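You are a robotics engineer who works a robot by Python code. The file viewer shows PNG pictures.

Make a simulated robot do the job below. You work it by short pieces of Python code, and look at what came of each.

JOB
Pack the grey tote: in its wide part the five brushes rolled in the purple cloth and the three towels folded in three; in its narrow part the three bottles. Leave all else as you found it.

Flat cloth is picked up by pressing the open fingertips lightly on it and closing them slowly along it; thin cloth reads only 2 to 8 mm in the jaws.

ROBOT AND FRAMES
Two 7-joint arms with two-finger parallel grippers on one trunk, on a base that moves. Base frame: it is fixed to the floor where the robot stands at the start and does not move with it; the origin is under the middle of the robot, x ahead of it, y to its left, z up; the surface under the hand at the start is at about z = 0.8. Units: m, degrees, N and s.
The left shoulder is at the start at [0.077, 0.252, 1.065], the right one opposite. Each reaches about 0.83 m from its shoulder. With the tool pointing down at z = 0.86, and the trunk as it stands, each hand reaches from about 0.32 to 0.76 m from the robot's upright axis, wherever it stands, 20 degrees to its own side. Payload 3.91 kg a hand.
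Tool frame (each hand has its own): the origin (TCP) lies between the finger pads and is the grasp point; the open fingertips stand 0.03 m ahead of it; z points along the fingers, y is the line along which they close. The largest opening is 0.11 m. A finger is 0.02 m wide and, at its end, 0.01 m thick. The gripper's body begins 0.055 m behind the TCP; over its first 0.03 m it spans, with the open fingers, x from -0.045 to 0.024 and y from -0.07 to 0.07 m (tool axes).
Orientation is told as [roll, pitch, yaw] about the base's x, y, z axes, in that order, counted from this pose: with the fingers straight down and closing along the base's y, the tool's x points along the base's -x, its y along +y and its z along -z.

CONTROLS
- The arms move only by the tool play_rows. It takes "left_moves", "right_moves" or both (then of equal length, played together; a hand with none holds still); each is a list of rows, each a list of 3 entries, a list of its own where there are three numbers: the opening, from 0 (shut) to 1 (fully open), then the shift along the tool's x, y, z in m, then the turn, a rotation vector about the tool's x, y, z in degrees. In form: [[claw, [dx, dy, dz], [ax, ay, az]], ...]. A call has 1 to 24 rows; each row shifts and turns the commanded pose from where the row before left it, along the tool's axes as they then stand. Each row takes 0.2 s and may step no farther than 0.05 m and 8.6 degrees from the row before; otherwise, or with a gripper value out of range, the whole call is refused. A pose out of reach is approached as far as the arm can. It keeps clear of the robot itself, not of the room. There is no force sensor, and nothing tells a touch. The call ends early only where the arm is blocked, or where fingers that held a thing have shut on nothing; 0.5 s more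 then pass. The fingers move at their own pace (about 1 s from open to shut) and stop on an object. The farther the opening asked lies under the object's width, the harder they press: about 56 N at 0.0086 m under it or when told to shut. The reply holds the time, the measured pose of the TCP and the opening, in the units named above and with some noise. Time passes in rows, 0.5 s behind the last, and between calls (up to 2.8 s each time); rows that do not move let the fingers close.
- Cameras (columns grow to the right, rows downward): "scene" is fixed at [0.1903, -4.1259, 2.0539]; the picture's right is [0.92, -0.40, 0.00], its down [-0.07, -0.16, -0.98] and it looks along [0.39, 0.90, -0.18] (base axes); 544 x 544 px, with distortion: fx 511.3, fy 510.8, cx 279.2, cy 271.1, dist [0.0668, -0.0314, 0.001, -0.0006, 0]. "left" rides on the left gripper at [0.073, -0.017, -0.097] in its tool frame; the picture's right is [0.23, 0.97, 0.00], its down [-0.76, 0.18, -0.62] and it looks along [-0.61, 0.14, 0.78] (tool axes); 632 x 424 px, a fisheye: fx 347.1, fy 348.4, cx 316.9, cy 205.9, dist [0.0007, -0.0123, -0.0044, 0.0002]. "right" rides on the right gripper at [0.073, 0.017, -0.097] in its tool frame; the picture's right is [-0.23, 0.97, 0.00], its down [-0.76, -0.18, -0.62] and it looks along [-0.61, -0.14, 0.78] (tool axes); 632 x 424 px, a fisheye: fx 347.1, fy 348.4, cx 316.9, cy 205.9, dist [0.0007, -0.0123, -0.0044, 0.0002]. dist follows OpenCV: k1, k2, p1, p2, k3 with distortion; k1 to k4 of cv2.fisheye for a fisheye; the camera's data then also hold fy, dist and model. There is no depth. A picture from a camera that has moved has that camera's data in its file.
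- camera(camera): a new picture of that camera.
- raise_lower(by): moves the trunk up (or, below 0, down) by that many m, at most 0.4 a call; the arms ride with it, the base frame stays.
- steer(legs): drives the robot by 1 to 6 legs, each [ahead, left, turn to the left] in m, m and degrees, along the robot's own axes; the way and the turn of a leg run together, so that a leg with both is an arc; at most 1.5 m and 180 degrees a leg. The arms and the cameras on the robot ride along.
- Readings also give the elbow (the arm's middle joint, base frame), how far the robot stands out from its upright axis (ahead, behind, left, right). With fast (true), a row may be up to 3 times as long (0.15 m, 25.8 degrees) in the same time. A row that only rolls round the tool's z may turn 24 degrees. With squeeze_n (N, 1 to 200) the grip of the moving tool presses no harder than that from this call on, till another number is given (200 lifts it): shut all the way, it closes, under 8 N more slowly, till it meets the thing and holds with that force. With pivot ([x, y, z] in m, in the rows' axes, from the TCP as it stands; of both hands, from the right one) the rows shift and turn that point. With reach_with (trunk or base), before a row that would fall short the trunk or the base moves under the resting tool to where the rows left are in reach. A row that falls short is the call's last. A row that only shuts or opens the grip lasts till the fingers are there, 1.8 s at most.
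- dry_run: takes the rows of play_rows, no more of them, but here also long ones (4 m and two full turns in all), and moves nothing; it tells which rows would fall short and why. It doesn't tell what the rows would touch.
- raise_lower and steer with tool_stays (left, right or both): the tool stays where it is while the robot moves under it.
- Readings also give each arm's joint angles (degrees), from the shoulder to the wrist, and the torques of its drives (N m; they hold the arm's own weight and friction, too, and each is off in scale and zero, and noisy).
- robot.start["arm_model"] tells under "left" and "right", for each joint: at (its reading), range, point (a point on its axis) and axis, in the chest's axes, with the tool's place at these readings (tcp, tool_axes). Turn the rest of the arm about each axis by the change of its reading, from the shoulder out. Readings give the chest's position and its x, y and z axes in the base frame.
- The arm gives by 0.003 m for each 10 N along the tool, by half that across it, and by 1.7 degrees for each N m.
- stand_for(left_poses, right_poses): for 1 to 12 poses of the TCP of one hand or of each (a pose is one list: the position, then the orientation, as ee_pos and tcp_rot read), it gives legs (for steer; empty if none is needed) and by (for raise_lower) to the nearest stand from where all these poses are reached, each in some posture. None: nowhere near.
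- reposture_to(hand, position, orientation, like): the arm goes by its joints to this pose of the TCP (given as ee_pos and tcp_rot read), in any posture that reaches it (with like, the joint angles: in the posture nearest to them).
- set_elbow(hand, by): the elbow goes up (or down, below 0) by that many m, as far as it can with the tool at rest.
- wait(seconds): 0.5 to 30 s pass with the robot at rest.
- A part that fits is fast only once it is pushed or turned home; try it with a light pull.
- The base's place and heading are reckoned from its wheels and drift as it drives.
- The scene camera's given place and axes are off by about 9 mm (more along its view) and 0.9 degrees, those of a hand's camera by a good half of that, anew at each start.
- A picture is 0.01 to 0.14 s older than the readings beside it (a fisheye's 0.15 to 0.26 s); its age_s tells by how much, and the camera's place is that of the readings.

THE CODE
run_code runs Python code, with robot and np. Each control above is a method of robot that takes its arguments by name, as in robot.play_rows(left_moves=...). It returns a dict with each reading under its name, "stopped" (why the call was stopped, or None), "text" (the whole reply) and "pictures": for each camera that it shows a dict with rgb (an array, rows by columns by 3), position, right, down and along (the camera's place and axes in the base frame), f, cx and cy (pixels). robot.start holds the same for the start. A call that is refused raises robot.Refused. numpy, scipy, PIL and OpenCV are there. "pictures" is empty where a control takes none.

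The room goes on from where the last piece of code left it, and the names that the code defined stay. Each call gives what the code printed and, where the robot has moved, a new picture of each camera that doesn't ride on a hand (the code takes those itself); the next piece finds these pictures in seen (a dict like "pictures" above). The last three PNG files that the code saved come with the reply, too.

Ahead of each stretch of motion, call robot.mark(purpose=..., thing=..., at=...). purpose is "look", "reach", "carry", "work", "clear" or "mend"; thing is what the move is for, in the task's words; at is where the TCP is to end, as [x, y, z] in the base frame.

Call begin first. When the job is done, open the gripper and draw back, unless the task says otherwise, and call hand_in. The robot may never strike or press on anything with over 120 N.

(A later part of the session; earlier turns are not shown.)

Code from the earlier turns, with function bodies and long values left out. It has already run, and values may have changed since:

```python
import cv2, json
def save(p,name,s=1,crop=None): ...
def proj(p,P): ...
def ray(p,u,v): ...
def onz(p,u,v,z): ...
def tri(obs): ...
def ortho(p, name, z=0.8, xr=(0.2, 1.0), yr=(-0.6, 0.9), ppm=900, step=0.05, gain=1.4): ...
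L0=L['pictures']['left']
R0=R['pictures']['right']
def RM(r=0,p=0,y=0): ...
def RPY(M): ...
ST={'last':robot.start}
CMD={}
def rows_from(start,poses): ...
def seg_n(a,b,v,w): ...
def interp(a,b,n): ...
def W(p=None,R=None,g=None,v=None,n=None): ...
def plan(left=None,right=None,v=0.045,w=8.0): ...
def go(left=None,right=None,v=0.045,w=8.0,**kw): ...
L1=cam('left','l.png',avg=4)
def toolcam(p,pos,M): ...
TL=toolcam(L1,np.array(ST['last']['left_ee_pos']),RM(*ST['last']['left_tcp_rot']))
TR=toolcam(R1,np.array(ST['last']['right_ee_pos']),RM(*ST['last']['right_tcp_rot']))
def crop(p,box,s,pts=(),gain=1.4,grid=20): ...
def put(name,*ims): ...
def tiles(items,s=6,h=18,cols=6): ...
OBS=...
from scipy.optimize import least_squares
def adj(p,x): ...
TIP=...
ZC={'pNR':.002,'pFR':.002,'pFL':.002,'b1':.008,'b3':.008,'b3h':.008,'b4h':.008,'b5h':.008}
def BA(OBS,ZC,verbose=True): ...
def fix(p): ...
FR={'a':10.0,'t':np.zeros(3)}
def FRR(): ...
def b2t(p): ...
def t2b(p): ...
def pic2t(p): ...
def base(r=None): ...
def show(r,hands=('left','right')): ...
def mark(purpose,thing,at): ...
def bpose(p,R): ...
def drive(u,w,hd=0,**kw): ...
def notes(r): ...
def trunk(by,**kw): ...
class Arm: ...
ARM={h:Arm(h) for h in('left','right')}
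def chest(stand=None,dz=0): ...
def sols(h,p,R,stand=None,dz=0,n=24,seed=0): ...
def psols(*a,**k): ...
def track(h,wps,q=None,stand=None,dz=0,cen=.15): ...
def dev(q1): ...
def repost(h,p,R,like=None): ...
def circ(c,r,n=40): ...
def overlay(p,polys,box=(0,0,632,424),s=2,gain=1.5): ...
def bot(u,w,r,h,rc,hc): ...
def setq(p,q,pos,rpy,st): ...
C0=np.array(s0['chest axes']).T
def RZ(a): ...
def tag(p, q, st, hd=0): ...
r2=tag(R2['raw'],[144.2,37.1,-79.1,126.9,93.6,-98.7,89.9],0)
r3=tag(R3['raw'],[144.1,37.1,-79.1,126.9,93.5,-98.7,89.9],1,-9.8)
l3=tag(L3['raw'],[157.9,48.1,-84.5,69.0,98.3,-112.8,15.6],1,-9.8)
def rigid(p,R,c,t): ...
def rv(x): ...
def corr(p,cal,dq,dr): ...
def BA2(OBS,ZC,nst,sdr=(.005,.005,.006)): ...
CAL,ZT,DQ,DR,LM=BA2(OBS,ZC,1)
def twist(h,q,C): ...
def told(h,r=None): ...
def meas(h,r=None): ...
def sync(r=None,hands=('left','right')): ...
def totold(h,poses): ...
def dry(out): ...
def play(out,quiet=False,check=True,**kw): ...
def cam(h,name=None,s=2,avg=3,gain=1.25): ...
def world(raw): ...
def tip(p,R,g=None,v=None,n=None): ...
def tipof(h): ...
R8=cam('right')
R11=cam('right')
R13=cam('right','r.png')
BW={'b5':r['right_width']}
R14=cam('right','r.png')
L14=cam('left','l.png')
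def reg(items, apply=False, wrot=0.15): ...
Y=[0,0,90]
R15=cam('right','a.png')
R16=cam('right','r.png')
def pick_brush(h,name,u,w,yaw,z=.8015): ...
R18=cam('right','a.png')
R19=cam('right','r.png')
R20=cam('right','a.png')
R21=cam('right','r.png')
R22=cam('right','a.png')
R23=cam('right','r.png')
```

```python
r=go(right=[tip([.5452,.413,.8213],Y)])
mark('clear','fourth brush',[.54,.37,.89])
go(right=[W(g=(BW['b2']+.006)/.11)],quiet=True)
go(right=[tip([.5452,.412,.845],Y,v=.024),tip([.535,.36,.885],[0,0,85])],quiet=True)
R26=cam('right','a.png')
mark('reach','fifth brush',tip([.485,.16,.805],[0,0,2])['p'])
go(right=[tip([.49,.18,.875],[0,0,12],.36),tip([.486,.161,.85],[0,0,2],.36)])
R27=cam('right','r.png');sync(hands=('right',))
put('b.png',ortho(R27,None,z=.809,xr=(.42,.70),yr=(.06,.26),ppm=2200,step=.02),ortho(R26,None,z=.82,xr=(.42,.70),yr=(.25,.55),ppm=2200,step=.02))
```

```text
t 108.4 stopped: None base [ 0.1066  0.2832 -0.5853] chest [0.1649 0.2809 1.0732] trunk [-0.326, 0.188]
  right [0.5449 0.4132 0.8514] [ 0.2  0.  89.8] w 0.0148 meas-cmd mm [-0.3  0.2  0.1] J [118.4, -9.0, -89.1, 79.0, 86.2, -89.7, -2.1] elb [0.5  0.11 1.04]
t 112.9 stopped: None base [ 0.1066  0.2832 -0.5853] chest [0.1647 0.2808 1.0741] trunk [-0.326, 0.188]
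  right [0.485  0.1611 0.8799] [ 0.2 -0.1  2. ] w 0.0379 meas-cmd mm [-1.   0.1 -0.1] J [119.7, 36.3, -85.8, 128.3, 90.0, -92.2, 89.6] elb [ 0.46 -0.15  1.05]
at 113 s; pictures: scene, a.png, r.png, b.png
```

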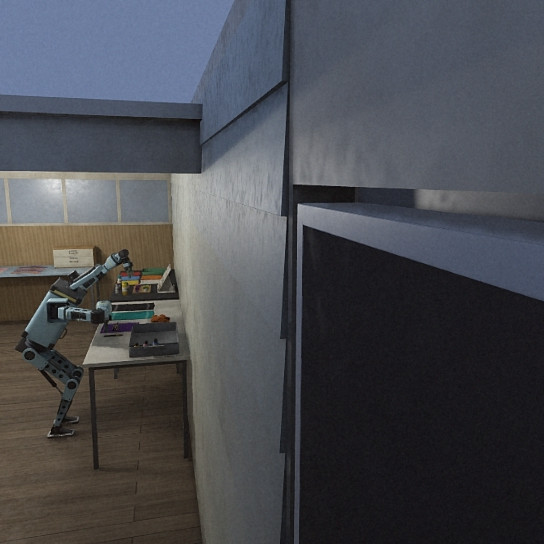

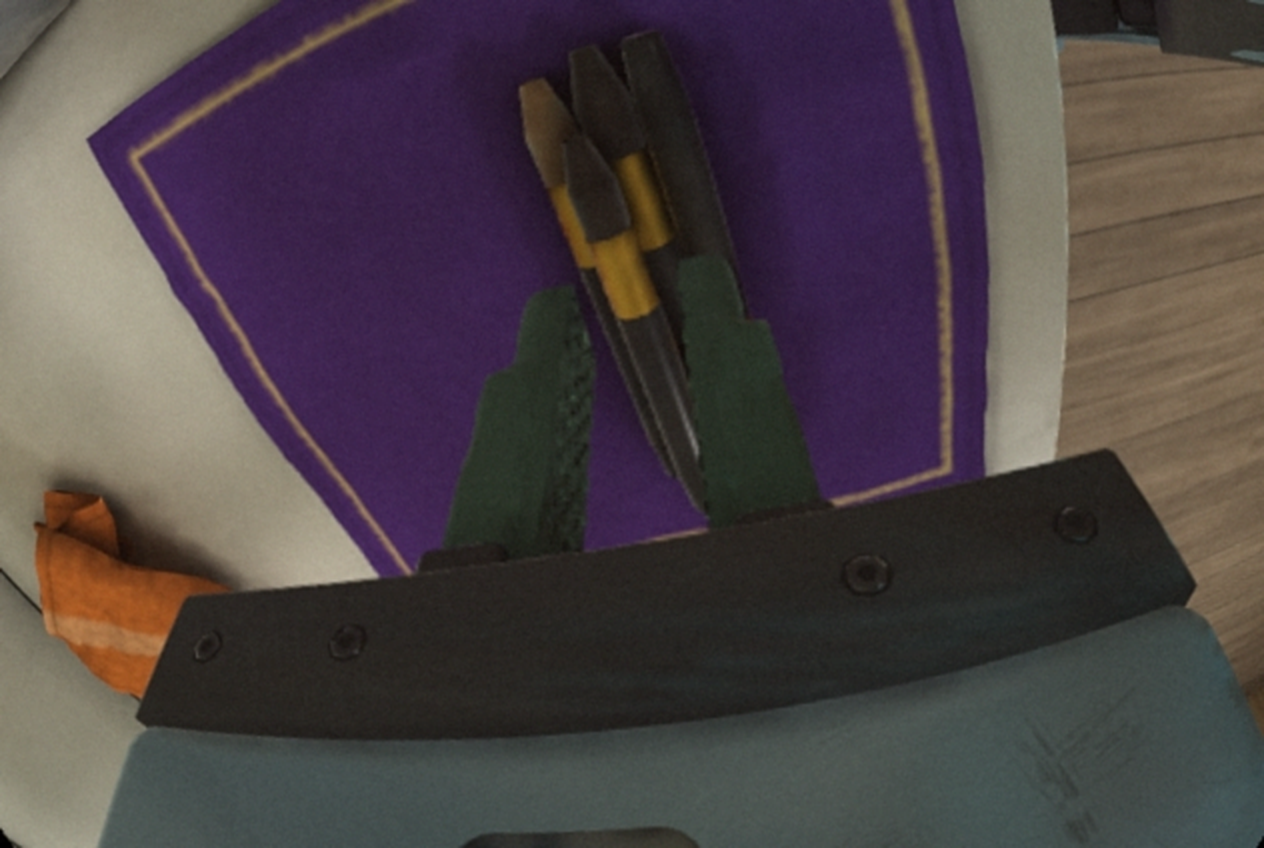

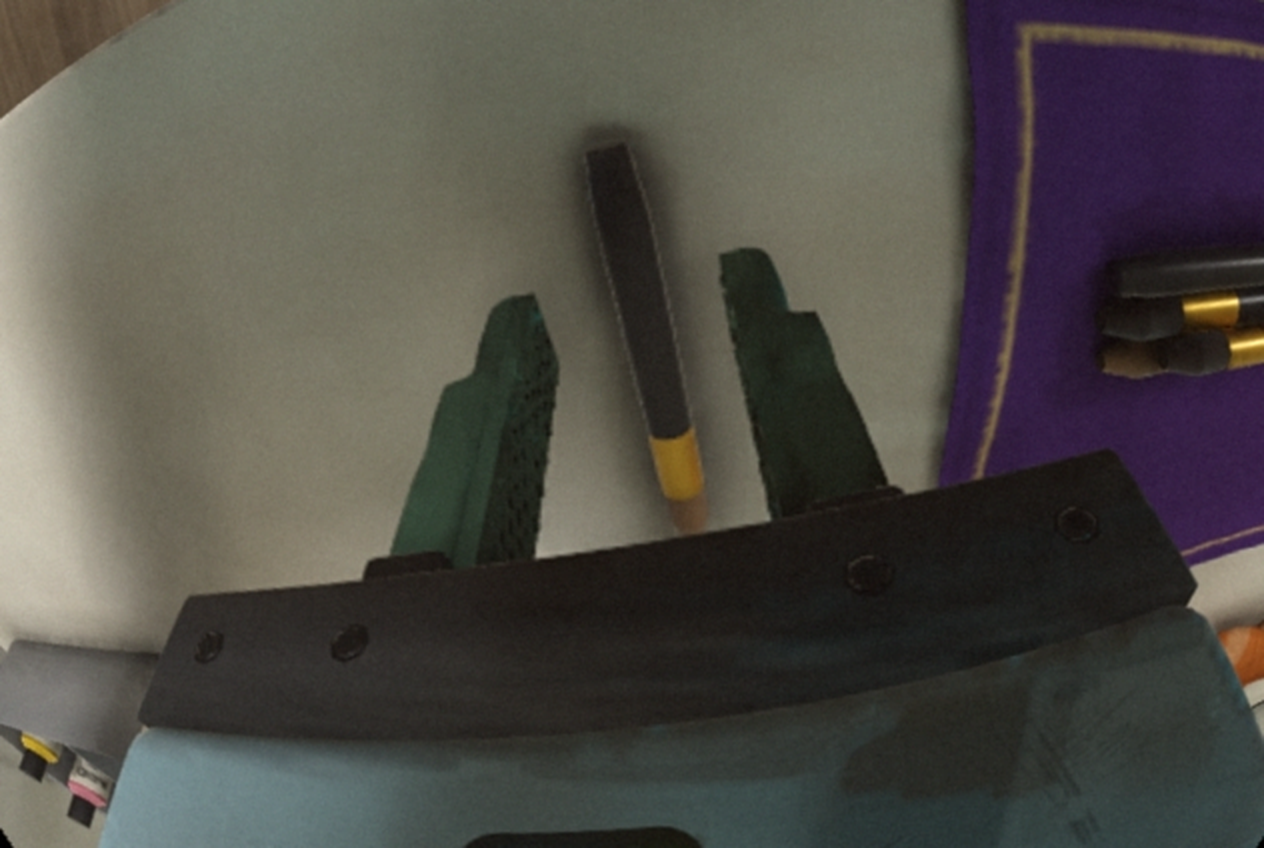

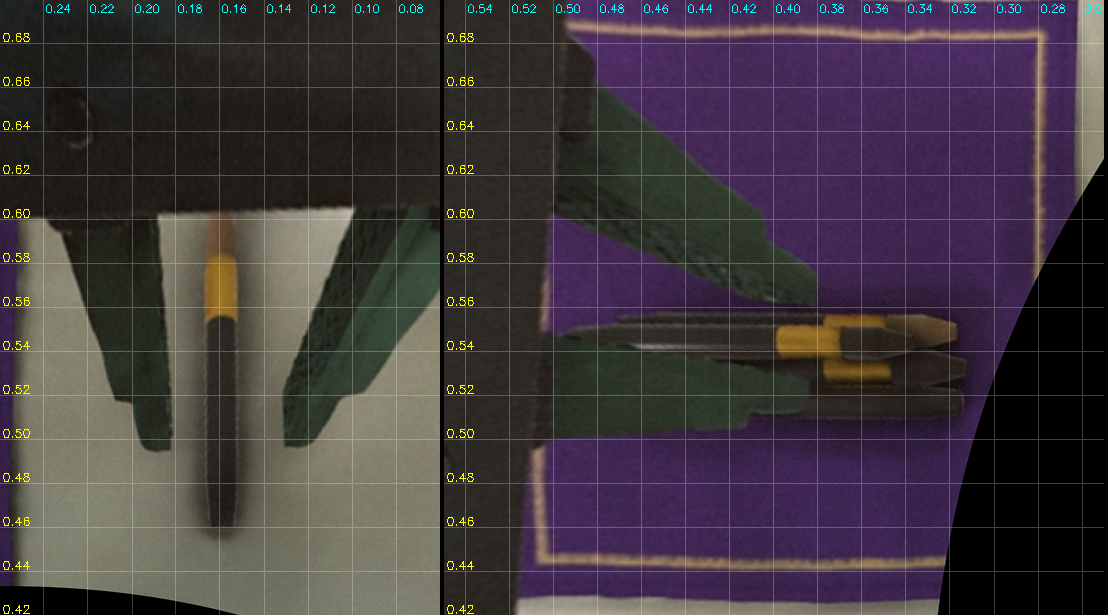

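```python
pick_brush('right','b1',.484,.1597,0.3,z=.805)
mark('carry','fifth brush',tip([.527,.323,.822],Y)['p'])
go(right=[tip([.486,.163,.845],[0,0,0.3],v=.025),tip([.49,.18,.875],[0,0,15]),tip([.525,.31,.875],[0,0,86]),tip([.5268,.323,.848],Y,v=.03)],quiet=True);sync(hands=('right',))
R24=cam('right','a.png')
print(ST['last']['right_width'])
TRc=adj(TR,CAL['right'])
put('b.png',overlay(R24,[np.array([[u,.30,z],[u,.45,z]]) for u,z in((.5268,.855),)]))
```

```text
t 116.1 stopped: None base [ 0.1066  0.2832 -0.5853] chest [0.1648 0.2809 1.0741] trunk [-0.326, 0.188]
  right [0.4847 0.1595 0.8349] [0.  0.1 0.1] w 0.0147 meas-cmd mm [ 0.7 -0.2 -0.1] J [114.7, 36.6, -89.4, 128.0, 82.8, -89.6, 90.8] elb [ 0.46 -0.15  1.03]
tip [0.4846 0.1595 0.8049]
0.0147
at 120 s; pictures: scene, a.png, b.png
```

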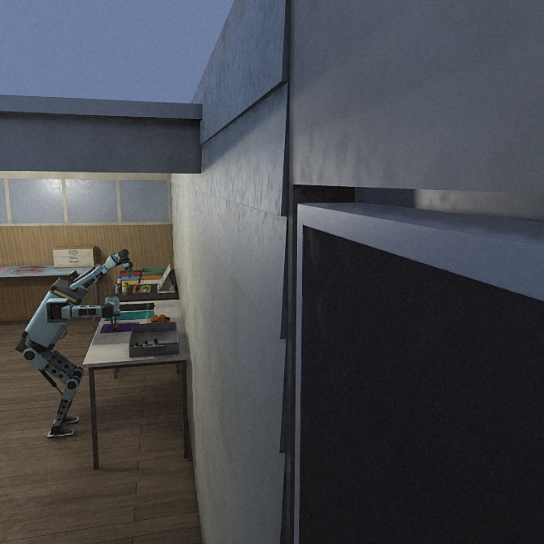

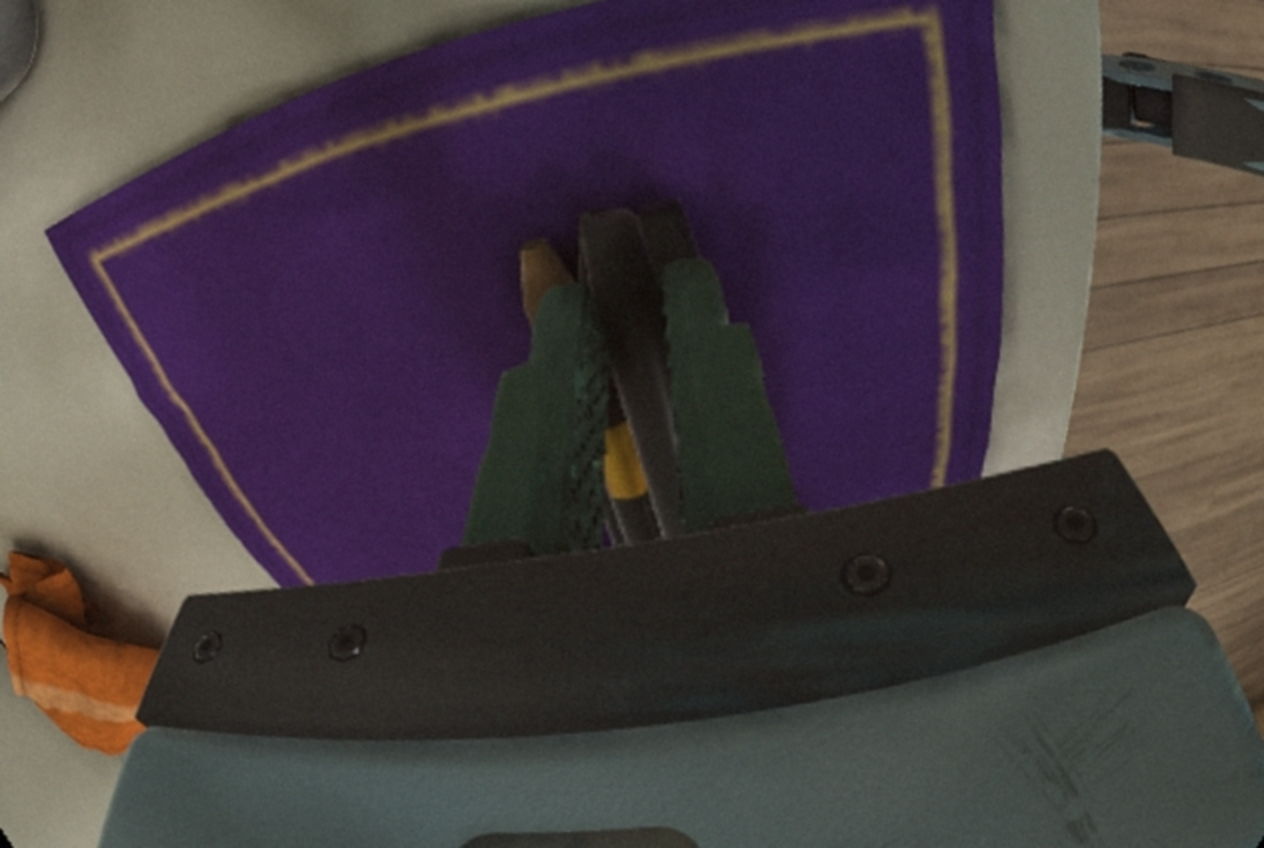

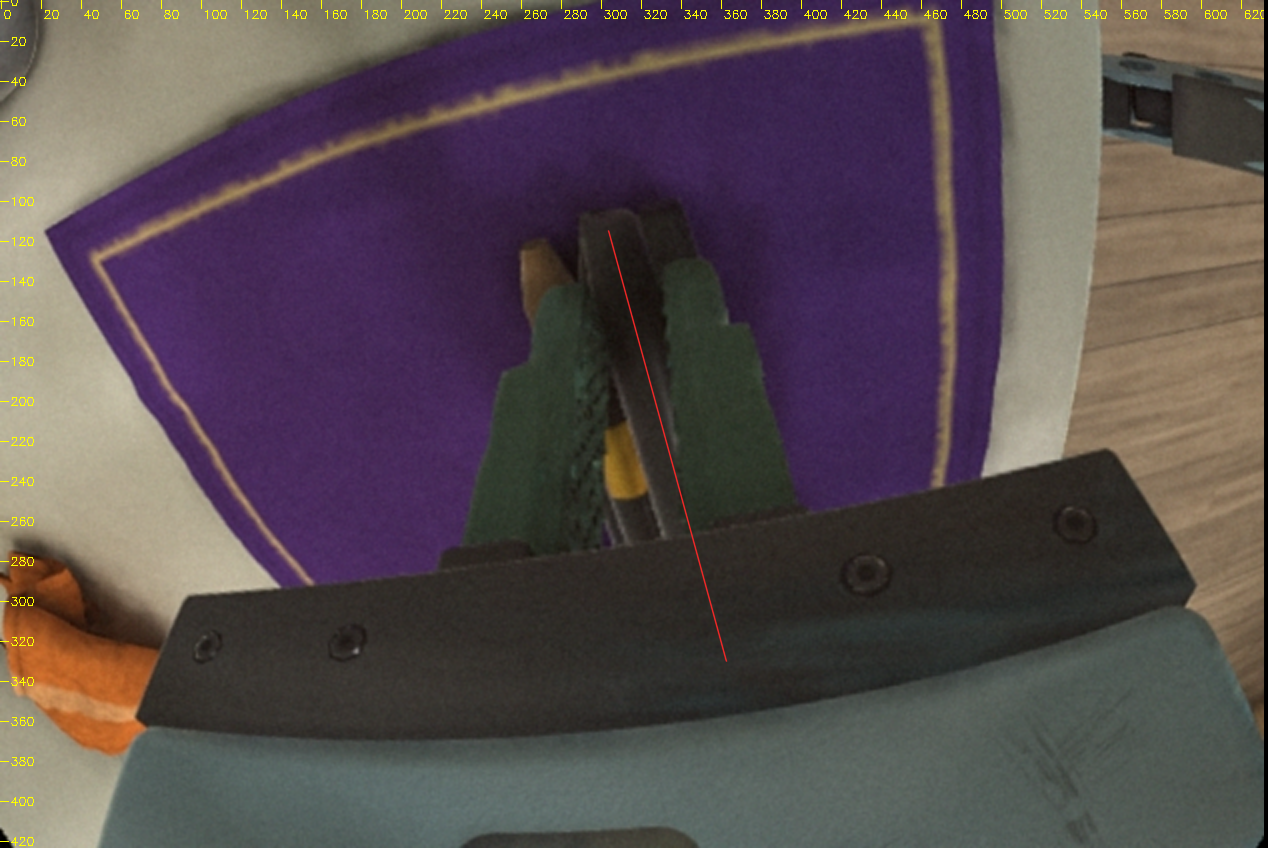

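```python
r=go(right=[tip([.527,.323,.8205],Y,v=.011)])
mark('clear','fifth brush',[.50,.31,.89])
go(right=[W(g=(BW['b1']+.005)/.11)],quiet=True)
go(right=[tip([.527,.321,.845],Y,v=.024)],quiet=True)
YL=[0,0,-90]
mark('reach','purple cloth',tip([.44,.283,.80],Y)['p'])
o=plan(right=[tip([.48,.295,.875],Y,.38),tip([.44,.283,.85],Y,.38)],left=[tip([.50,.56,.95],[0,-3,-72],.5),tip([.44,.517,.85],YL,.38)])
play(o);sync()
R28=cam('right','r.png');L28=cam('left','l.png')
put('b.png',ortho(L28,None,z=.803,xr=(.36,.76),yr=(.22,.58),ppm=1800,step=.02),ortho(R28,None,z=.803,xr=(.36,.76),yr=(.22,.58),ppm=1800,step=.02))
```

```text
t 120.7 stopped: None base [ 0.1066  0.2832 -0.5853] chest [0.1647 0.2809 1.0738] trunk [-0.326, 0.188]
  right [0.527  0.323  0.8512] [ 0.2 -0.1 89.8] w 0.0147 meas-cmd mm [0.  0.  0.7] J [117.7, 7.1, -88.8, 100.2, 85.8, -90.3, 2.8] elb [0.51 0.02 1.04]
t 124.5 stopped: None base [ 0.1066  0.2832 -0.5853] chest [0.1648 0.2809 1.0744] trunk [-0.326, 0.188]
  left [0.4402 0.5178 0.8797] [ -0.2  -0.1 -90.1] w 0.042 meas-cmd mm [ 0.2  0.8 -0.3] J [127.5, 63.5, -94.1, 143.7, 92.3, -88.4, -9.7] elb [0.36 0.82 1.08]
  right [0.4392 0.2826 0.8808] [-0.1 -0.  89.9] w 0.0427 meas-cmd mm [-0.8 -0.4  0.8] J [119.8, 12.5, -86.4, 121.8, 89.4, -92.9, 19.0] elb [ 0.51 -0.02  1.05]
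at 125 s; pictures: scene, r.png, l.png, b.png
```

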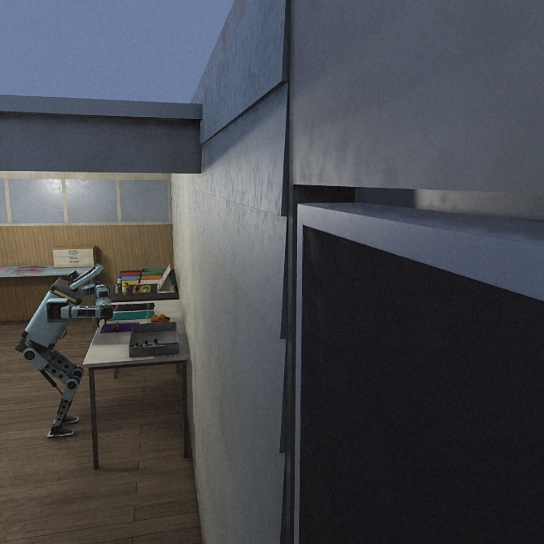

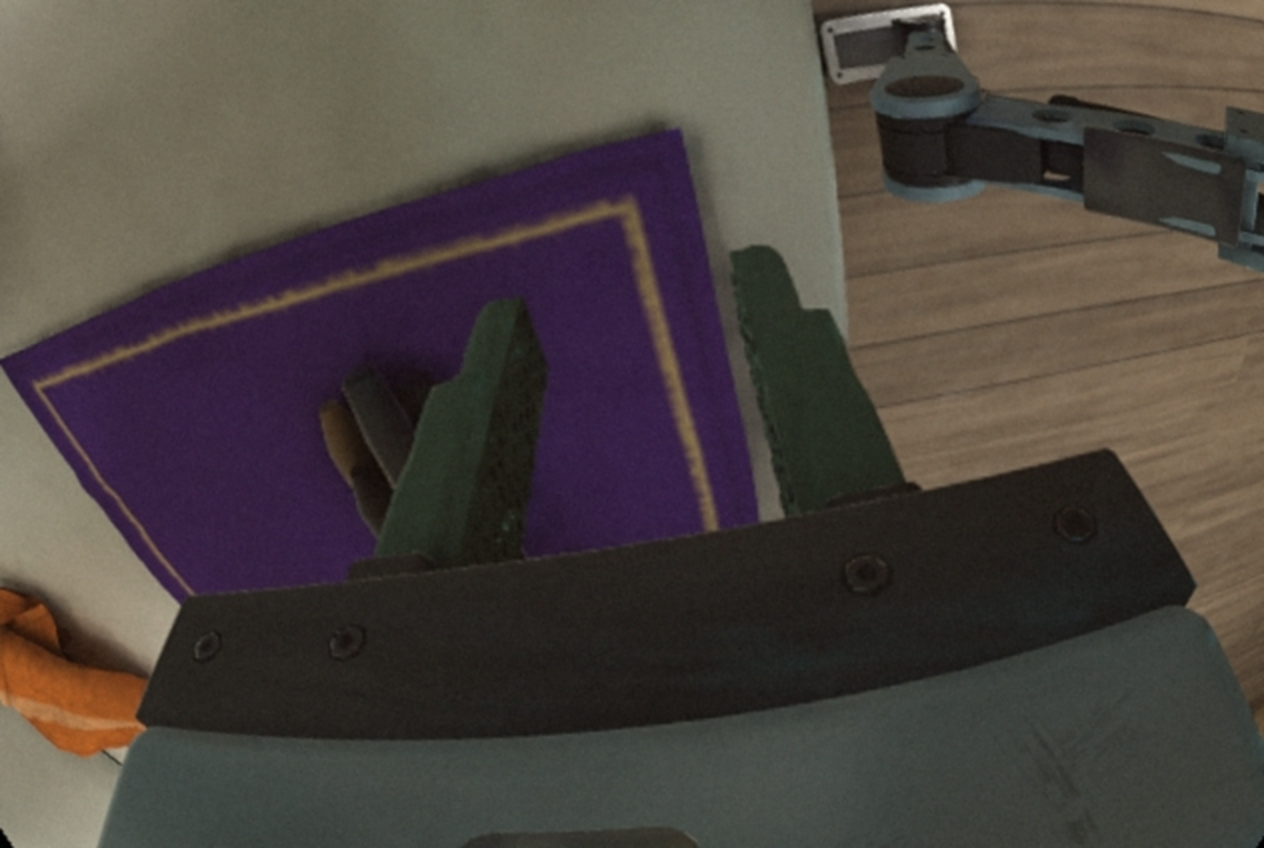

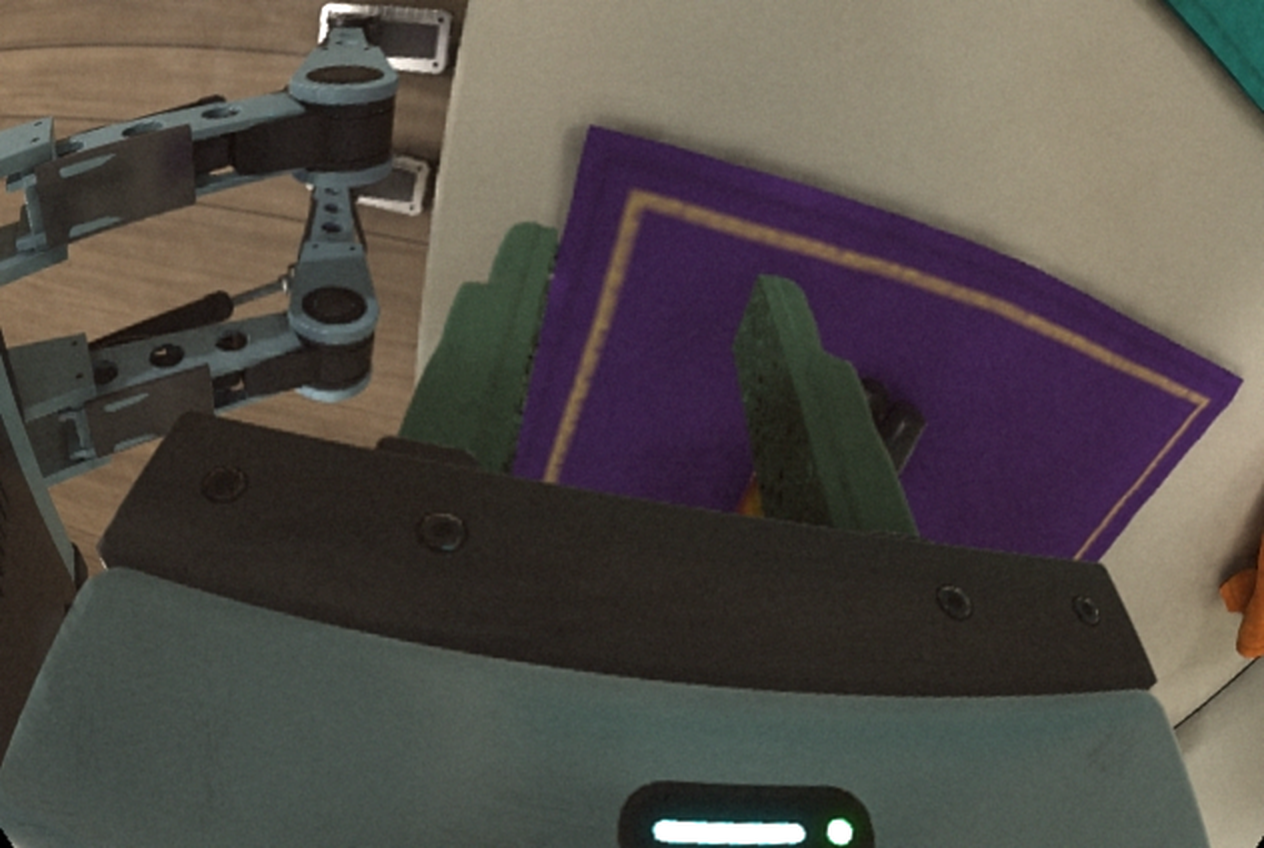

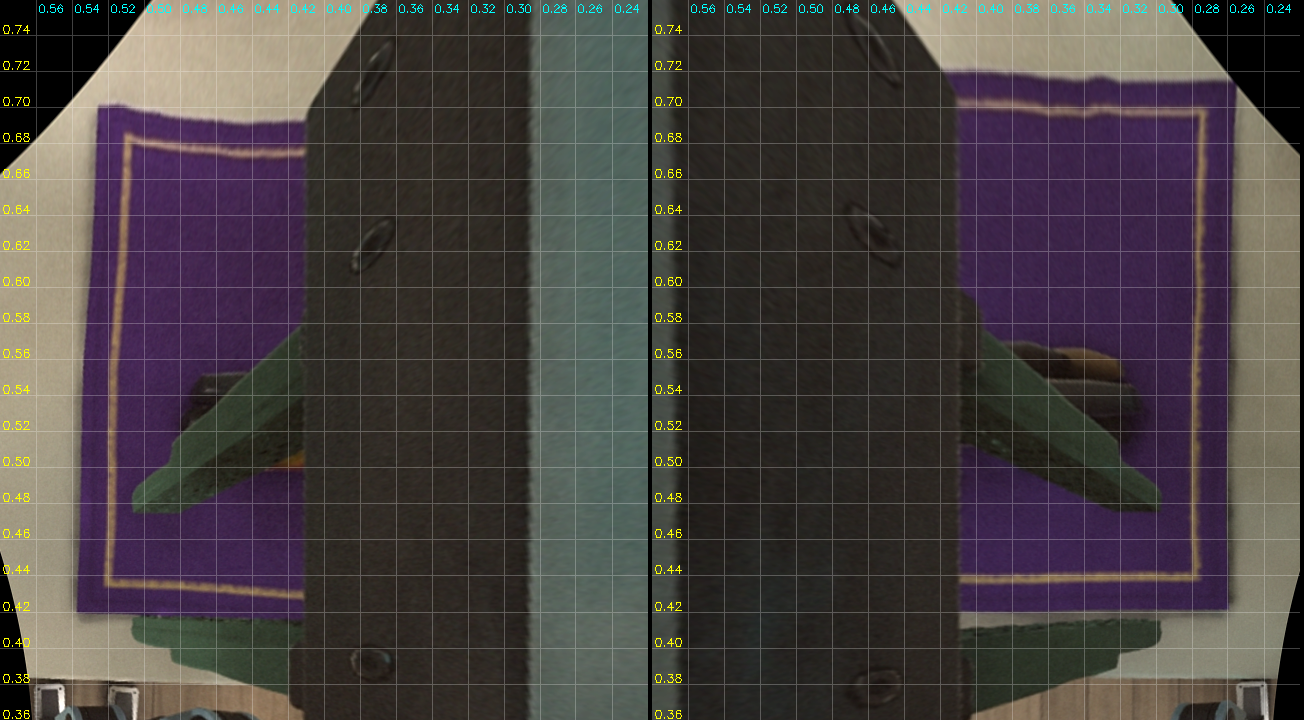

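```python
def sub(p,u,v,win=3):
    g=cv2.cvtColor(np.asarray(p['rgb']).astype(np.uint8),cv2.COLOR_RGB2GRAY).astype(np.float32)
    c=cv2.cornerSubPix(g,np.array([[[u,v]]],np.float32),(win,win),(-1,-1),(3,30,.01))[0,0];return float(c[0]),float(c[1])
for P in (R14,L14,R15,R16,R18,R19,R22,R23,R26,R27,R24,R28,L28): P['raw']['st']=2
for P in (R8,R11,R13): P['raw']['st']=1
N2={'pNR':[(R8,564.5,69.5),(R14,460.3,61),(R28,340,64)],'pFR':[(R11,291.5,180),(R14,212,229.3),(R15,63,30),(R18,41.5,45.5),(R22,33,51),(R26,43.5,69),(R24,22,115)],
'pFL':[(R11,488.5,231.5),(L28,621.5,190)],'pNL':[(L0,536.5,148),(L28,294.5,62.5)],
'lNR':[(L0,331.5,53.5),(R8,569.5,88),(R14,454,88),(R27,512.5,15.5),(R24,466,7),(R28,315,103)],
'lNL':[(L0,519,152),(R11,628,70.5),(R26,473,234.5),(L28,318.5,99)],
'lFR':[(L1,184,55.5),(R11,316.5,172.5),(R15,89,40.5),(R18,65,55.5),(R22,56,61.5),(R26,66.5,77.5),(R24,47,129),(R28,17.5,192.5)],
'lFL':[(L1,323.5,84.5),(R11,489,221.5),(L28,602,200.5)],
'labR':[(R8,137,243.5),(R19,122.5,153)],'labR2':[(R8,130,267.5),(R19,92.5,189.5)],'labTL':[(R23,99,241)],'labTL2':[(R23,79,277.5)],
'b3h':[(R8,78.5,155.5),(R13,574.5,167.5),(R16,436,138)],'b3':[(R8,219.5,168.5),(R16,624.5,128.5),(R19,348,229)],'b2t':[(R8,134,99),(R16,555,24.5),(R19,444.5,87)],
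'b4t':[(R13,502,38)],'b4h':[(R16,348,234)],'b5h':[(R13,345,208)],'b1':[(R8,473,80.5),(R27,303,73.5)],'b1t':[(R11,222.5,58),(R14,214,106.5)],'tFR':[(L14,310.3,55.3)],'kFR':[(L14,494.5,84.5)]}
put('a.png',tiles([o for k in N2 for o in N2[k]],s=5,h=12,cols=11))
```

```text
at 125 s; pictures: a.png
```

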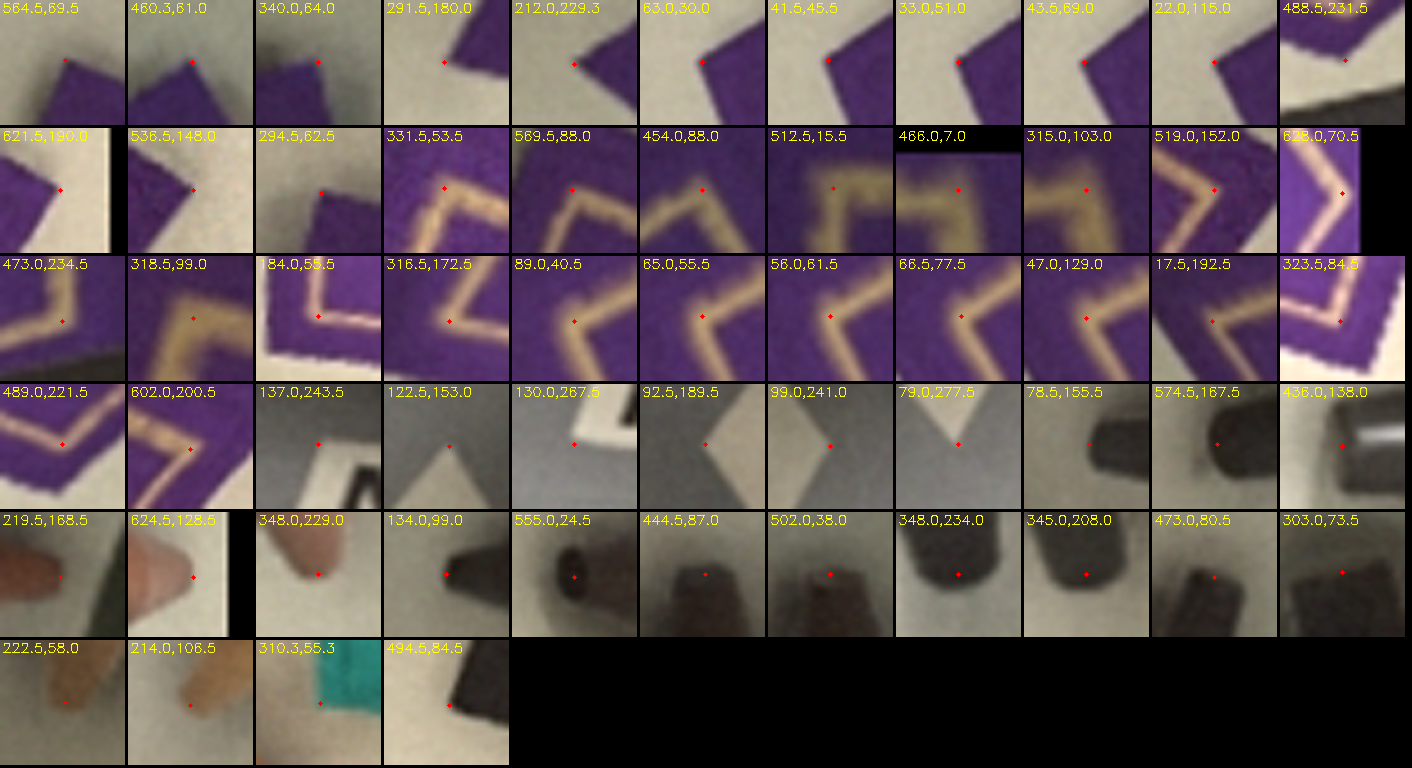

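```python
import time
for k in N2: OBS[k]=OBS.get(k,[])+[(p.get('raw',p),u,v) for p,u,v in N2[k]]
ZC.update(pNL=.002,lNR=.002,lNL=.002,lFR=.002,lFL=.002)
DQ_old={h:DQ[h].copy() for h in DQ}
CONT=[('right',np.radians([108.1,95.6,-85.1,129.8,85.2,-80.9,37.8]),0.8018,DQ_old['right']),('right',np.radians([111.2,82.9,-84.5,91.8,88.3,-83.2,6.8]),0.8017,DQ_old['right'])]
def BA3(OBS,ZC,nst,sdr=(.005,.005,.006),sq=.4):
    keys=[k for k in OBS if len(OBS[k])>1];views=[]
    for k in keys:
        for p,_,_ in OBS[k]:
            if not any(p is q for q in views): views.append(p)
    X0=np.array([tri(OBS[k])[0] if k not in ZC else np.mean([onz(p,u,v,.8+ZC[k]) for p,u,v in OBS[k]],0) for k in keys]);nk=len(keys)
    per=[np.array([(i,u,v) for i,k in enumerate(keys) for p,u,v in OBS[k] if p is q]) for q in views]
    JC=[(C0@ARM[h].fk(q)[2][:3])[2] for h,q,_,_ in CONT]
    def un(z): return {'left':z[:6],'right':z[6:12]},z[12],z[13],{'left':z[14:21],'right':z[21:28]},np.vstack([np.zeros(3),z[28:28+3*nst].reshape(-1,3)]),z[28+3*nst:28+3*nst+3*nk].reshape(-1,3),z[28+3*nst+3*nk:].reshape(-1,6)
    def f(z):
        c,zt,hw,dq,dr,X,V=un(z);res=[]
        for h,T in(('left',TL),('right',TR)):
            res+=list(c[h][:3]/.003)+list(c[h][3:]/np.radians(.35))+list(dq[h]/np.radians(sq));q=adj(T,c[h])
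            res+=list((proj(q,[[sx*hw,sy*.055,.03] for (sx,sy),_ in TIP[h]])-[uv for _,uv in TIP[h]]).ravel())
        res+=list((np.diff(dr,axis=0)/sdr).ravel())
        for p,v,o in zip(views,V,per):
            q=adj(corr(p,c[p['hand']],dq[p['hand']],dr[p['st']]),v);res+=list(v[:3]/.0008)+list(v[3:]/np.radians(.1))
            res+=list(((proj(q,X[o[:,0].astype(int)])-o[:,1:])/.7).ravel())
        res+=[(P[2]-zt-ZC[k])/.001 for k,P in zip(keys,X) if k in ZC]+[(hw-.01)/.001]
        res+=[(z0+J@(dq[h]-d0)-zt)/.0008 for (h,q,z0,d0),J in zip(CONT,JC)]
        return np.array(res)
    t=time.time()
    s=least_squares(f,np.r_[CAL['left'],CAL['right'],.8,.01,DQ['left'],DQ['right'],np.zeros(3*nst),X0.ravel(),np.zeros(6*len(views))],x_scale=.003,loss='soft_l1',f_scale=2,max_nfev=14)
    c,zt,hw,dq,dr,X,V=un(s.x)
    print('time',time.time()-t,'cost',s.cost,len(s.fun),'zt',zt,'hw',hw)
    for h in c: print(h,c[h][:3]*1e3,np.degrees(c[h][3:]),'dq',np.degrees(dq[h]).round(2))
    print('drift',dr*[1e3,1e3,57.3]);print('view max',np.abs(V*[1e3,1e3,1e3,57,57,57]).max(0), np.round(np.linalg.norm(V[:,:3],axis=1)*1e3,1))
    return c,zt,dq,dr,dict(zip(keys,X))
res=BA3(OBS,ZC,2)
print({k:RZ(10)@v for k,v in res[4].items()})
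```

```text
time 4.443040370941162 cost 113.61565207358048 461 zt 0.8002032878026683 hw 0.009409608516972187
left [-3.0749  6.3284  0.7341] [ 0.4584  0.0302 -0.0509] dq [-0.05  0.17  0.23 -0.25 -0.37 -0.28 -0.08]
right [-0.4109  2.0127 -0.9578] [0.3316 0.2963 0.2039] dq [-0.2   0.18 -0.2   0.27 -0.4  -1.1  -0.11]
drift [[ 0.      0.      0.    ]
 [-0.785   2.882   0.0977]
 [-1.6159  1.6308  0.1161]]
view max [2.436  0.8851 7.2128 0.1056 0.2504 0.1172] [0.8 0.1 0.8 1.  0.5 1.3 1.2 2.5 1.1 0.2 0.8 0.3 0.6 0.6 0.6 0.6 7.4 1.  2.2 1.1 1.  0.7 0.4 0.3]
{'pNR': array([0.4235, 0.2605, 0.8028]), 'pFR': array([0.7226, 0.2586, 0.8008]), 'pFL': array([0.7209, 0.5355, 0.8037]), 'labTL': array([ 0.6812, -0.0238,  0.8324]), 'labTL2': array([ 0.6824, -0.0233,  0.866 ]), 'b1': array([0.4603, 0.1599, 0.8085]), 'b3': array([ 0.583 , -0.0567,  0.8091]), 'b3h': array([ 0.5738, -0.2173,  0.8092]), 'b4h': array([ 0.6362, -0.2792,  0.8091]), 'b5h': array([ 0.5608, -0.4041,  0.8098]), 'or': array([0.8619, 0.4111, 0.8086]), 'labR': array([ 0.6827, -0.1633,  0.8302]), 'labR2': array([ 0.6839, -0.1633,  0.864 ]), 'b4t': array([ 0.4658, -0.2849,  0.8086]), 'b2t': array([ 0.5088, -0.1358,  0.8082]), 'b1t': array([0.6101, 0.164 , 0.8088]), 'tFR': array([0.8391, 0.6444, 0.8024]), 'kFR': array([0.837 , 0.964 , 0.8022]), 'pNL': array([0.4233, 0.5441, 0.8023]), 'lNR': array([0.4411, 0.2782, 0.8026]), 'lNL': array([0.4408, 0.526 , 0.8003]), 'lFR': array([0.7032, 0.2768, 0.802 ]), 'lFL': array([0.703 , 0.5185, 0.8031])}
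at 125 s; pictures: none, as the robot has not moved
```

```python
for i in range(3):
    r=robot.camera(camera='left');p=r['pictures']['left'];print(r.get('clock'),p['age_s'],p['position'],sub(p,294.5,62.5),sub(p,621.5,190), np.abs(p['rgb'].astype(float)-L28['rgb']).mean())
print(sub(L28,294.5,62.5),sub(L28,621.5,190),L28['raw']['position'],r.keys())
print(r['text'])
```

```text
None 0.238 [0.5219 0.5078 0.9778] (294.9462585449219, 61.96055221557617) (621.5053100585938, 189.77537536621094) 3.5539405202611256
None 0.238 [0.5219 0.5078 0.9778] (295.1340637207031, 61.99504470825195) (621.4927368164062, 189.68577575683594) 2.7177473927235094
None 0.238 [0.5219 0.5078 0.9778] (295.3727111816406, 61.86380386352539) (621.449462890625, 189.8061065673828) 2.6699245183504496
(294.903076171875, 61.887657165527344) (621.455078125, 189.8048095703125) [0.5219 0.5078 0.9778] dict_keys(['stopped', 'text', 'taken', 'pictures'])
taken
at 125 s; pictures: none, as the robot has not moved
```

```python
import inspect
trusted=[L0,R0,r2,r3,l3,R14['raw'],L14['raw']]
def BA4(OBS,ZC,nst,sdr=(.005,.005,.006),sq=.35):
    keys=[k for k in OBS if len(OBS[k])>1];views=[]
    for k in keys:
        for p,_,_ in OBS[k]:
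            if not any(p is q for q in views): views.append(p)
    X0=np.array([tri(OBS[k])[0] if k not in ZC else np.mean([onz(p,u,v,.8+ZC[k]) for p,u,v in OBS[k]],0) for k in keys]);nk=len(keys)
    per=[np.array([(i,u,v) for i,k in enumerate(keys) for p,u,v in OBS[k] if p is q]) for q in views]
    sg=[1 if any(p is q for q in trusted) else (10 if p is L28['raw'] else 3.5) for p in views]
    JC=[(C0@ARM[h].fk(q)[2][:3])[2] for h,q,_,_ in CONT]
    def un(z): return {'left':z[:6],'right':z[6:12]},z[12],z[13],{'left':z[14:21],'right':z[21:28]},np.vstack([np.zeros(3),z[28:28+3*nst].reshape(-1,3)]),z[28+3*nst:28+3*nst+3*nk].reshape(-1,3),z[28+3*nst+3*nk:].reshape(-1,6)
    def f(z):
        c,zt,hw,dq,dr,X,V=un(z);res=[]
        for h,T in(('left',TL),('right',TR)):
            res+=list(c[h][:3]/.003)+list(c[h][3:]/np.radians(.35))+list(dq[h]/np.radians(sq));q=adj(T,c[h])
            res+=list((proj(q,[[sx*hw,sy*.055,.03] for (sx,sy),_ in TIP[h]])-[uv for _,uv in TIP[h]]).ravel())
        res+=list((np.diff(dr,axis=0)/sdr).ravel())
        for p,v,o,s in zip(views,V,per,sg):
            q=adj(corr(p,c[p['hand']],dq[p['hand']],dr[p['st']]),v);res+=list(v[:3]/.0008/s)+list(v[3:]/np.radians(.1)/s)
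            res+=list(((proj(q,X[o[:,0].astype(int)])-o[:,1:])/.7).ravel())
        res+=[(P[2]-zt-ZC[k])/.001 for k,P in zip(keys,X) if k in ZC]+[(hw-.01)/.001]
        res+=[(z0+J@(dq[h]-d0)-zt)/.0008 for (h,q,z0,d0),J in zip(CONT,JC)]
        return np.array(res)
    s=least_squares(f,np.r_[CAL['left'],CAL['right'],.8,.01,DQ['left'],DQ['right'],np.zeros(3*nst),X0.ravel(),np.zeros(6*len(views))],x_scale=.003,loss='soft_l1',f_scale=2,max_nfev=25)
    c,zt,hw,dq,dr,X,V=un(s.x)
    print('cost',s.cost,len(s.fun),'zt',zt,'hw',hw)
    for h in c: print(h,c[h][:3]*1e3,np.degrees(c[h][3:]),'dq',np.degrees(dq[h]).round(2))
    print('drift',dr*[1e3,1e3,57.3]);print('views', np.round(np.linalg.norm(V[:,:3],axis=1)*1e3,1),np.round(np.linalg.norm(V[:,3:],axis=1)*57,2))
    return c,zt,dq,dr,dict(zip(keys,X))
CAL,ZT,DQ,DR,LM=BA4(OBS,ZC,2)
LM={k:RZ(10)@v for k,v in LM.items()};print(LM)
FR['a']=10+np.degrees(DR[2,2]);FR['t']=RZ(10)@np.array([DR[2,0],DR[2,1],0]);ST['st']=2;sync();show(ST['last'])
TRc=adj(TR,CAL['right']);TLc=adj(TL,CAL['left'])
def ease(out,k=1):
    for h in out:
        a=out[h][-2] if len(out[h])>1 else CMD[h];b=out[h][-1]
        m=interp(a,b,5)[3];out[h]=out[h][:-1]+[m,b]
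        if k>1: out[h]=out[h]+[b]*(k-1)
    return out
def go(left=None,right=None,v=0.045,w=8.0,e=0,**kw):
    o=plan(left,right,v,w)
    if e:o=ease(o,e)
    return play(o,**kw)
```

```text
cost 51.95383155259664 461 zt 0.8006293407338098 hw 0.009369270377278393
left [-2.9935  5.69    1.1872] [ 0.2082 -0.008  -0.1247] dq [-0.17 -0.05  0.14 -0.1  -0.29  0.09 -0.05]
right [-0.5041  2.7504  0.1548] [0.6249 0.2924 0.2107] dq [-0.02  0.2  -0.35  0.19 -0.52 -0.97 -0.04]
drift [[ 0.      0.      0.    ]
 [-3.1925  0.1032  0.1602]
 [-2.8053 -2.2847  0.2796]]
views [0.5 0.2 2.4 0.6 0.9 2.6 2.  0.5 0.7 0.9 1.1 1.1 1.4 1.5 1.6 1.1 8.8 1.2 4.1 2.8 1.  2.5 0.  0.3] [0.08 0.05 0.08 0.03 0.19 0.36 0.11 0.04 0.05 0.39 0.22 0.11 0.12 0.12 0.1  0.43 1.62 0.08 0.28 0.27 0.17 0.23 0.01 0.05]
{'pNR': array([0.4246, 0.2573, 0.8033]), 'pFR': array([0.7233, 0.2548, 0.8016]), 'pFL': array([0.724 , 0.5333, 0.803 ]), 'labTL': array([ 0.6816, -0.0266,  0.8327]), 'labTL2': array([ 0.6826, -0.026 ,  0.8663]), 'b1': array([0.4611, 0.1566, 0.8088]), 'b3': array([ 0.5832, -0.0597,  0.8091]), 'b3h': array([ 0.5735, -0.2194,  0.8099]), 'b4h': array([ 0.6351, -0.2809,  0.8098]), 'b5h': array([ 0.5599, -0.4059,  0.8101]), 'or': array([0.8634, 0.4067, 0.8088]), 'labR': array([ 0.6819, -0.1656,  0.8312]), 'labR2': array([ 0.6828, -0.1655,  0.8652]), 'b4t': array([ 0.4655, -0.2864,  0.8093]), 'b2t': array([ 0.5093, -0.1383,  0.8084]), 'b1t': array([0.6109, 0.1608, 0.8092]), 'tFR': array([0.8406, 0.6389, 0.803 ]), 'kFR': array([0.8394, 0.9579, 0.8026]), 'pNL': array([0.4246, 0.5378, 0.8029]), 'lNR': array([0.4419, 0.2752, 0.8031]), 'lNL': array([0.4424, 0.5198, 0.8018]), 'lFR': array([0.7038, 0.2731, 0.8027]), 'lFL': array([0.7056, 0.5161, 0.803 ])}
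t 124.5 stopped: None base [ 0.1057  0.2814 -0.4204] chest [0.1639 0.2793 1.0744] trunk [-0.326, 0.188]
  left [0.4389 0.5166 0.8802] [ -0.1  -0.2 -89.9] w 0.042 meas-cmd mm [0. 0. 0.] J [127.5, 63.5, -94.1, 143.7, 92.3, -88.4, -9.7] elb [0.36 0.82 1.08]
  right [0.4408 0.2813 0.8801] [-0.6  0.1 90. ] w 0.0427 meas-cmd mm [0. 0. 0.] J [119.8, 12.5, -86.4, 121.8, 89.4, -92.9, 19.0] elb [ 0.51 -0.02  1.05]
at 125 s; pictures: none, as the robot has not moved
```

```python
r=go(left=[tip([.441,.516,.815],YL,.38,v=.035),tip([.441,.516,.8005],YL,v=.008)],right=[tip([.441,.280,.815],Y,.38,v=.035),tip([.441,.280,.8005],Y,v=.008)],e=1)
print(tipof('left'),tipof('right'))
R29=cam('right','r.png');L29=cam('left','l.png')
```

```text
t 125.7 stopped: None base [ 0.1056  0.2815 -0.4204] chest [0.1631 0.279  1.0742] trunk [-0.326, 0.188]
  left [0.4414 0.5157 0.8333] [  0.8   0.2 -89.8] w 0.0419 meas-cmd mm [ 0.4 -0.3  2.8] J [120.6, 62.7, -98.1, 143.0, 81.5, -85.1, -8.8] elb [0.36 0.81 1.06]
  right [0.4408 0.2806 0.8317] [-0.2 -0.  90.1] w 0.0428 meas-cmd mm [-0.2  0.6  1.2] J [114.9, 13.0, -91.4, 121.2, 82.6, -89.9, 18.1] elb [ 0.51 -0.02  1.02]
[0.4418 0.5158 0.8033] [0.4409 0.2806 0.8017]
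at 126 s; pictures: scene, r.png, l.png
```

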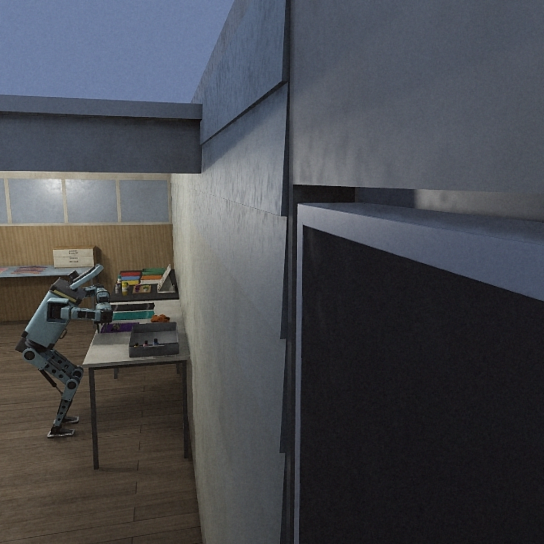

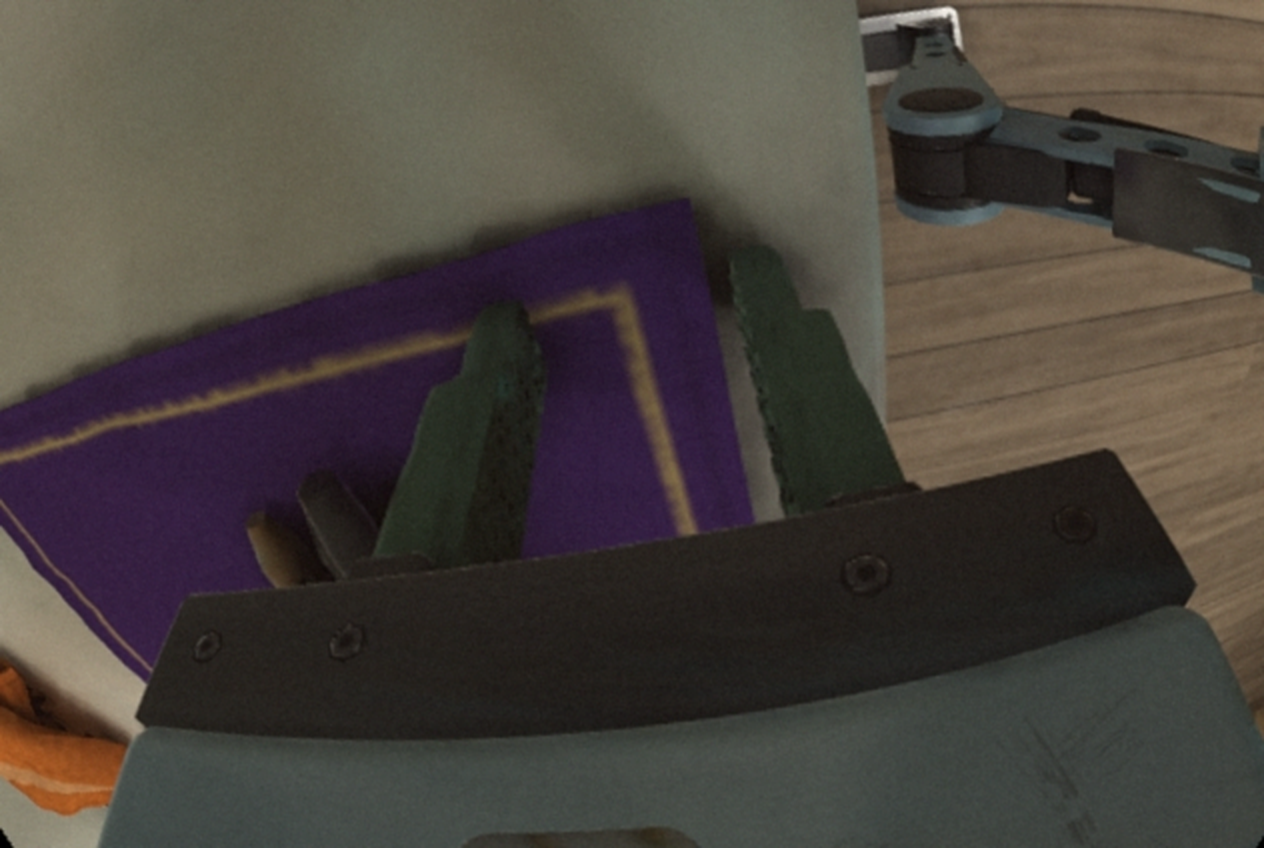

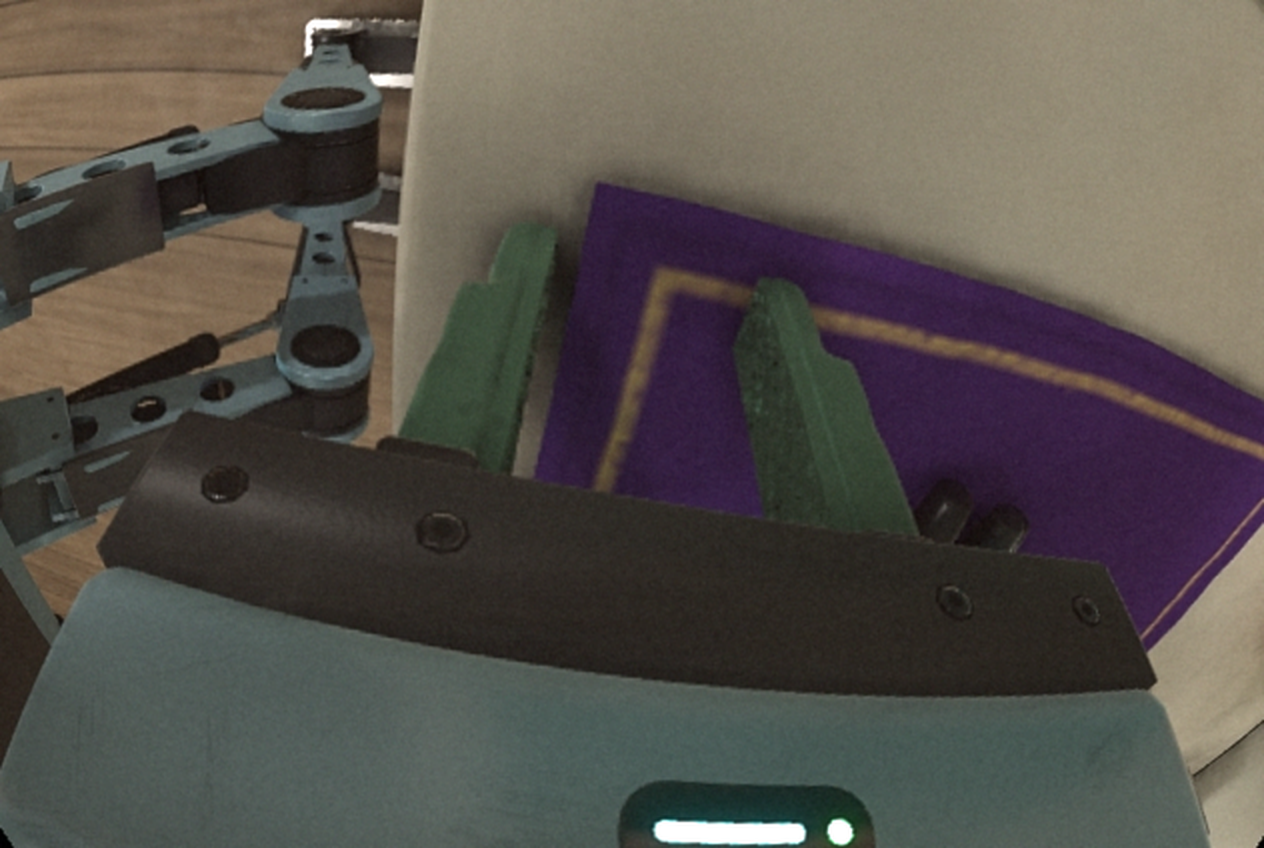

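```python
r=go(left=[tip([.459,.516,.8013],YL,.04,n=9),W(g=0,n=2)],right=[tip([.459,.280,.8003],Y,.04,n=9),W(g=0,n=2)],squeeze_n=25)
R30=cam('right','r.png');L30=cam('left','l.png')
```

```text
t 128.6 stopped: None base [ 0.1057  0.2814 -0.4204] chest [0.1632 0.2792 1.0736] trunk [-0.326, 0.188]
  left [0.4591 0.5157 0.8335] [  0.3   0.1 -89.9] w 0.0021 meas-cmd mm [ 0.1 -0.3  2.2] J [122.2, 61.5, -98.9, 139.3, 83.2, -84.4, -11.5] elb [0.37 0.81 1.06]
  right [0.4587 0.2809 0.8319] [-0.   0.2 90.3] w 0.0021 meas-cmd mm [-0.3  0.9  1.6] J [115.2, 13.4, -90.9, 118.2, 83.2, -89.9, 14.4] elb [ 0.51 -0.02  1.02]
at 129 s; pictures: scene, r.png, l.png
```

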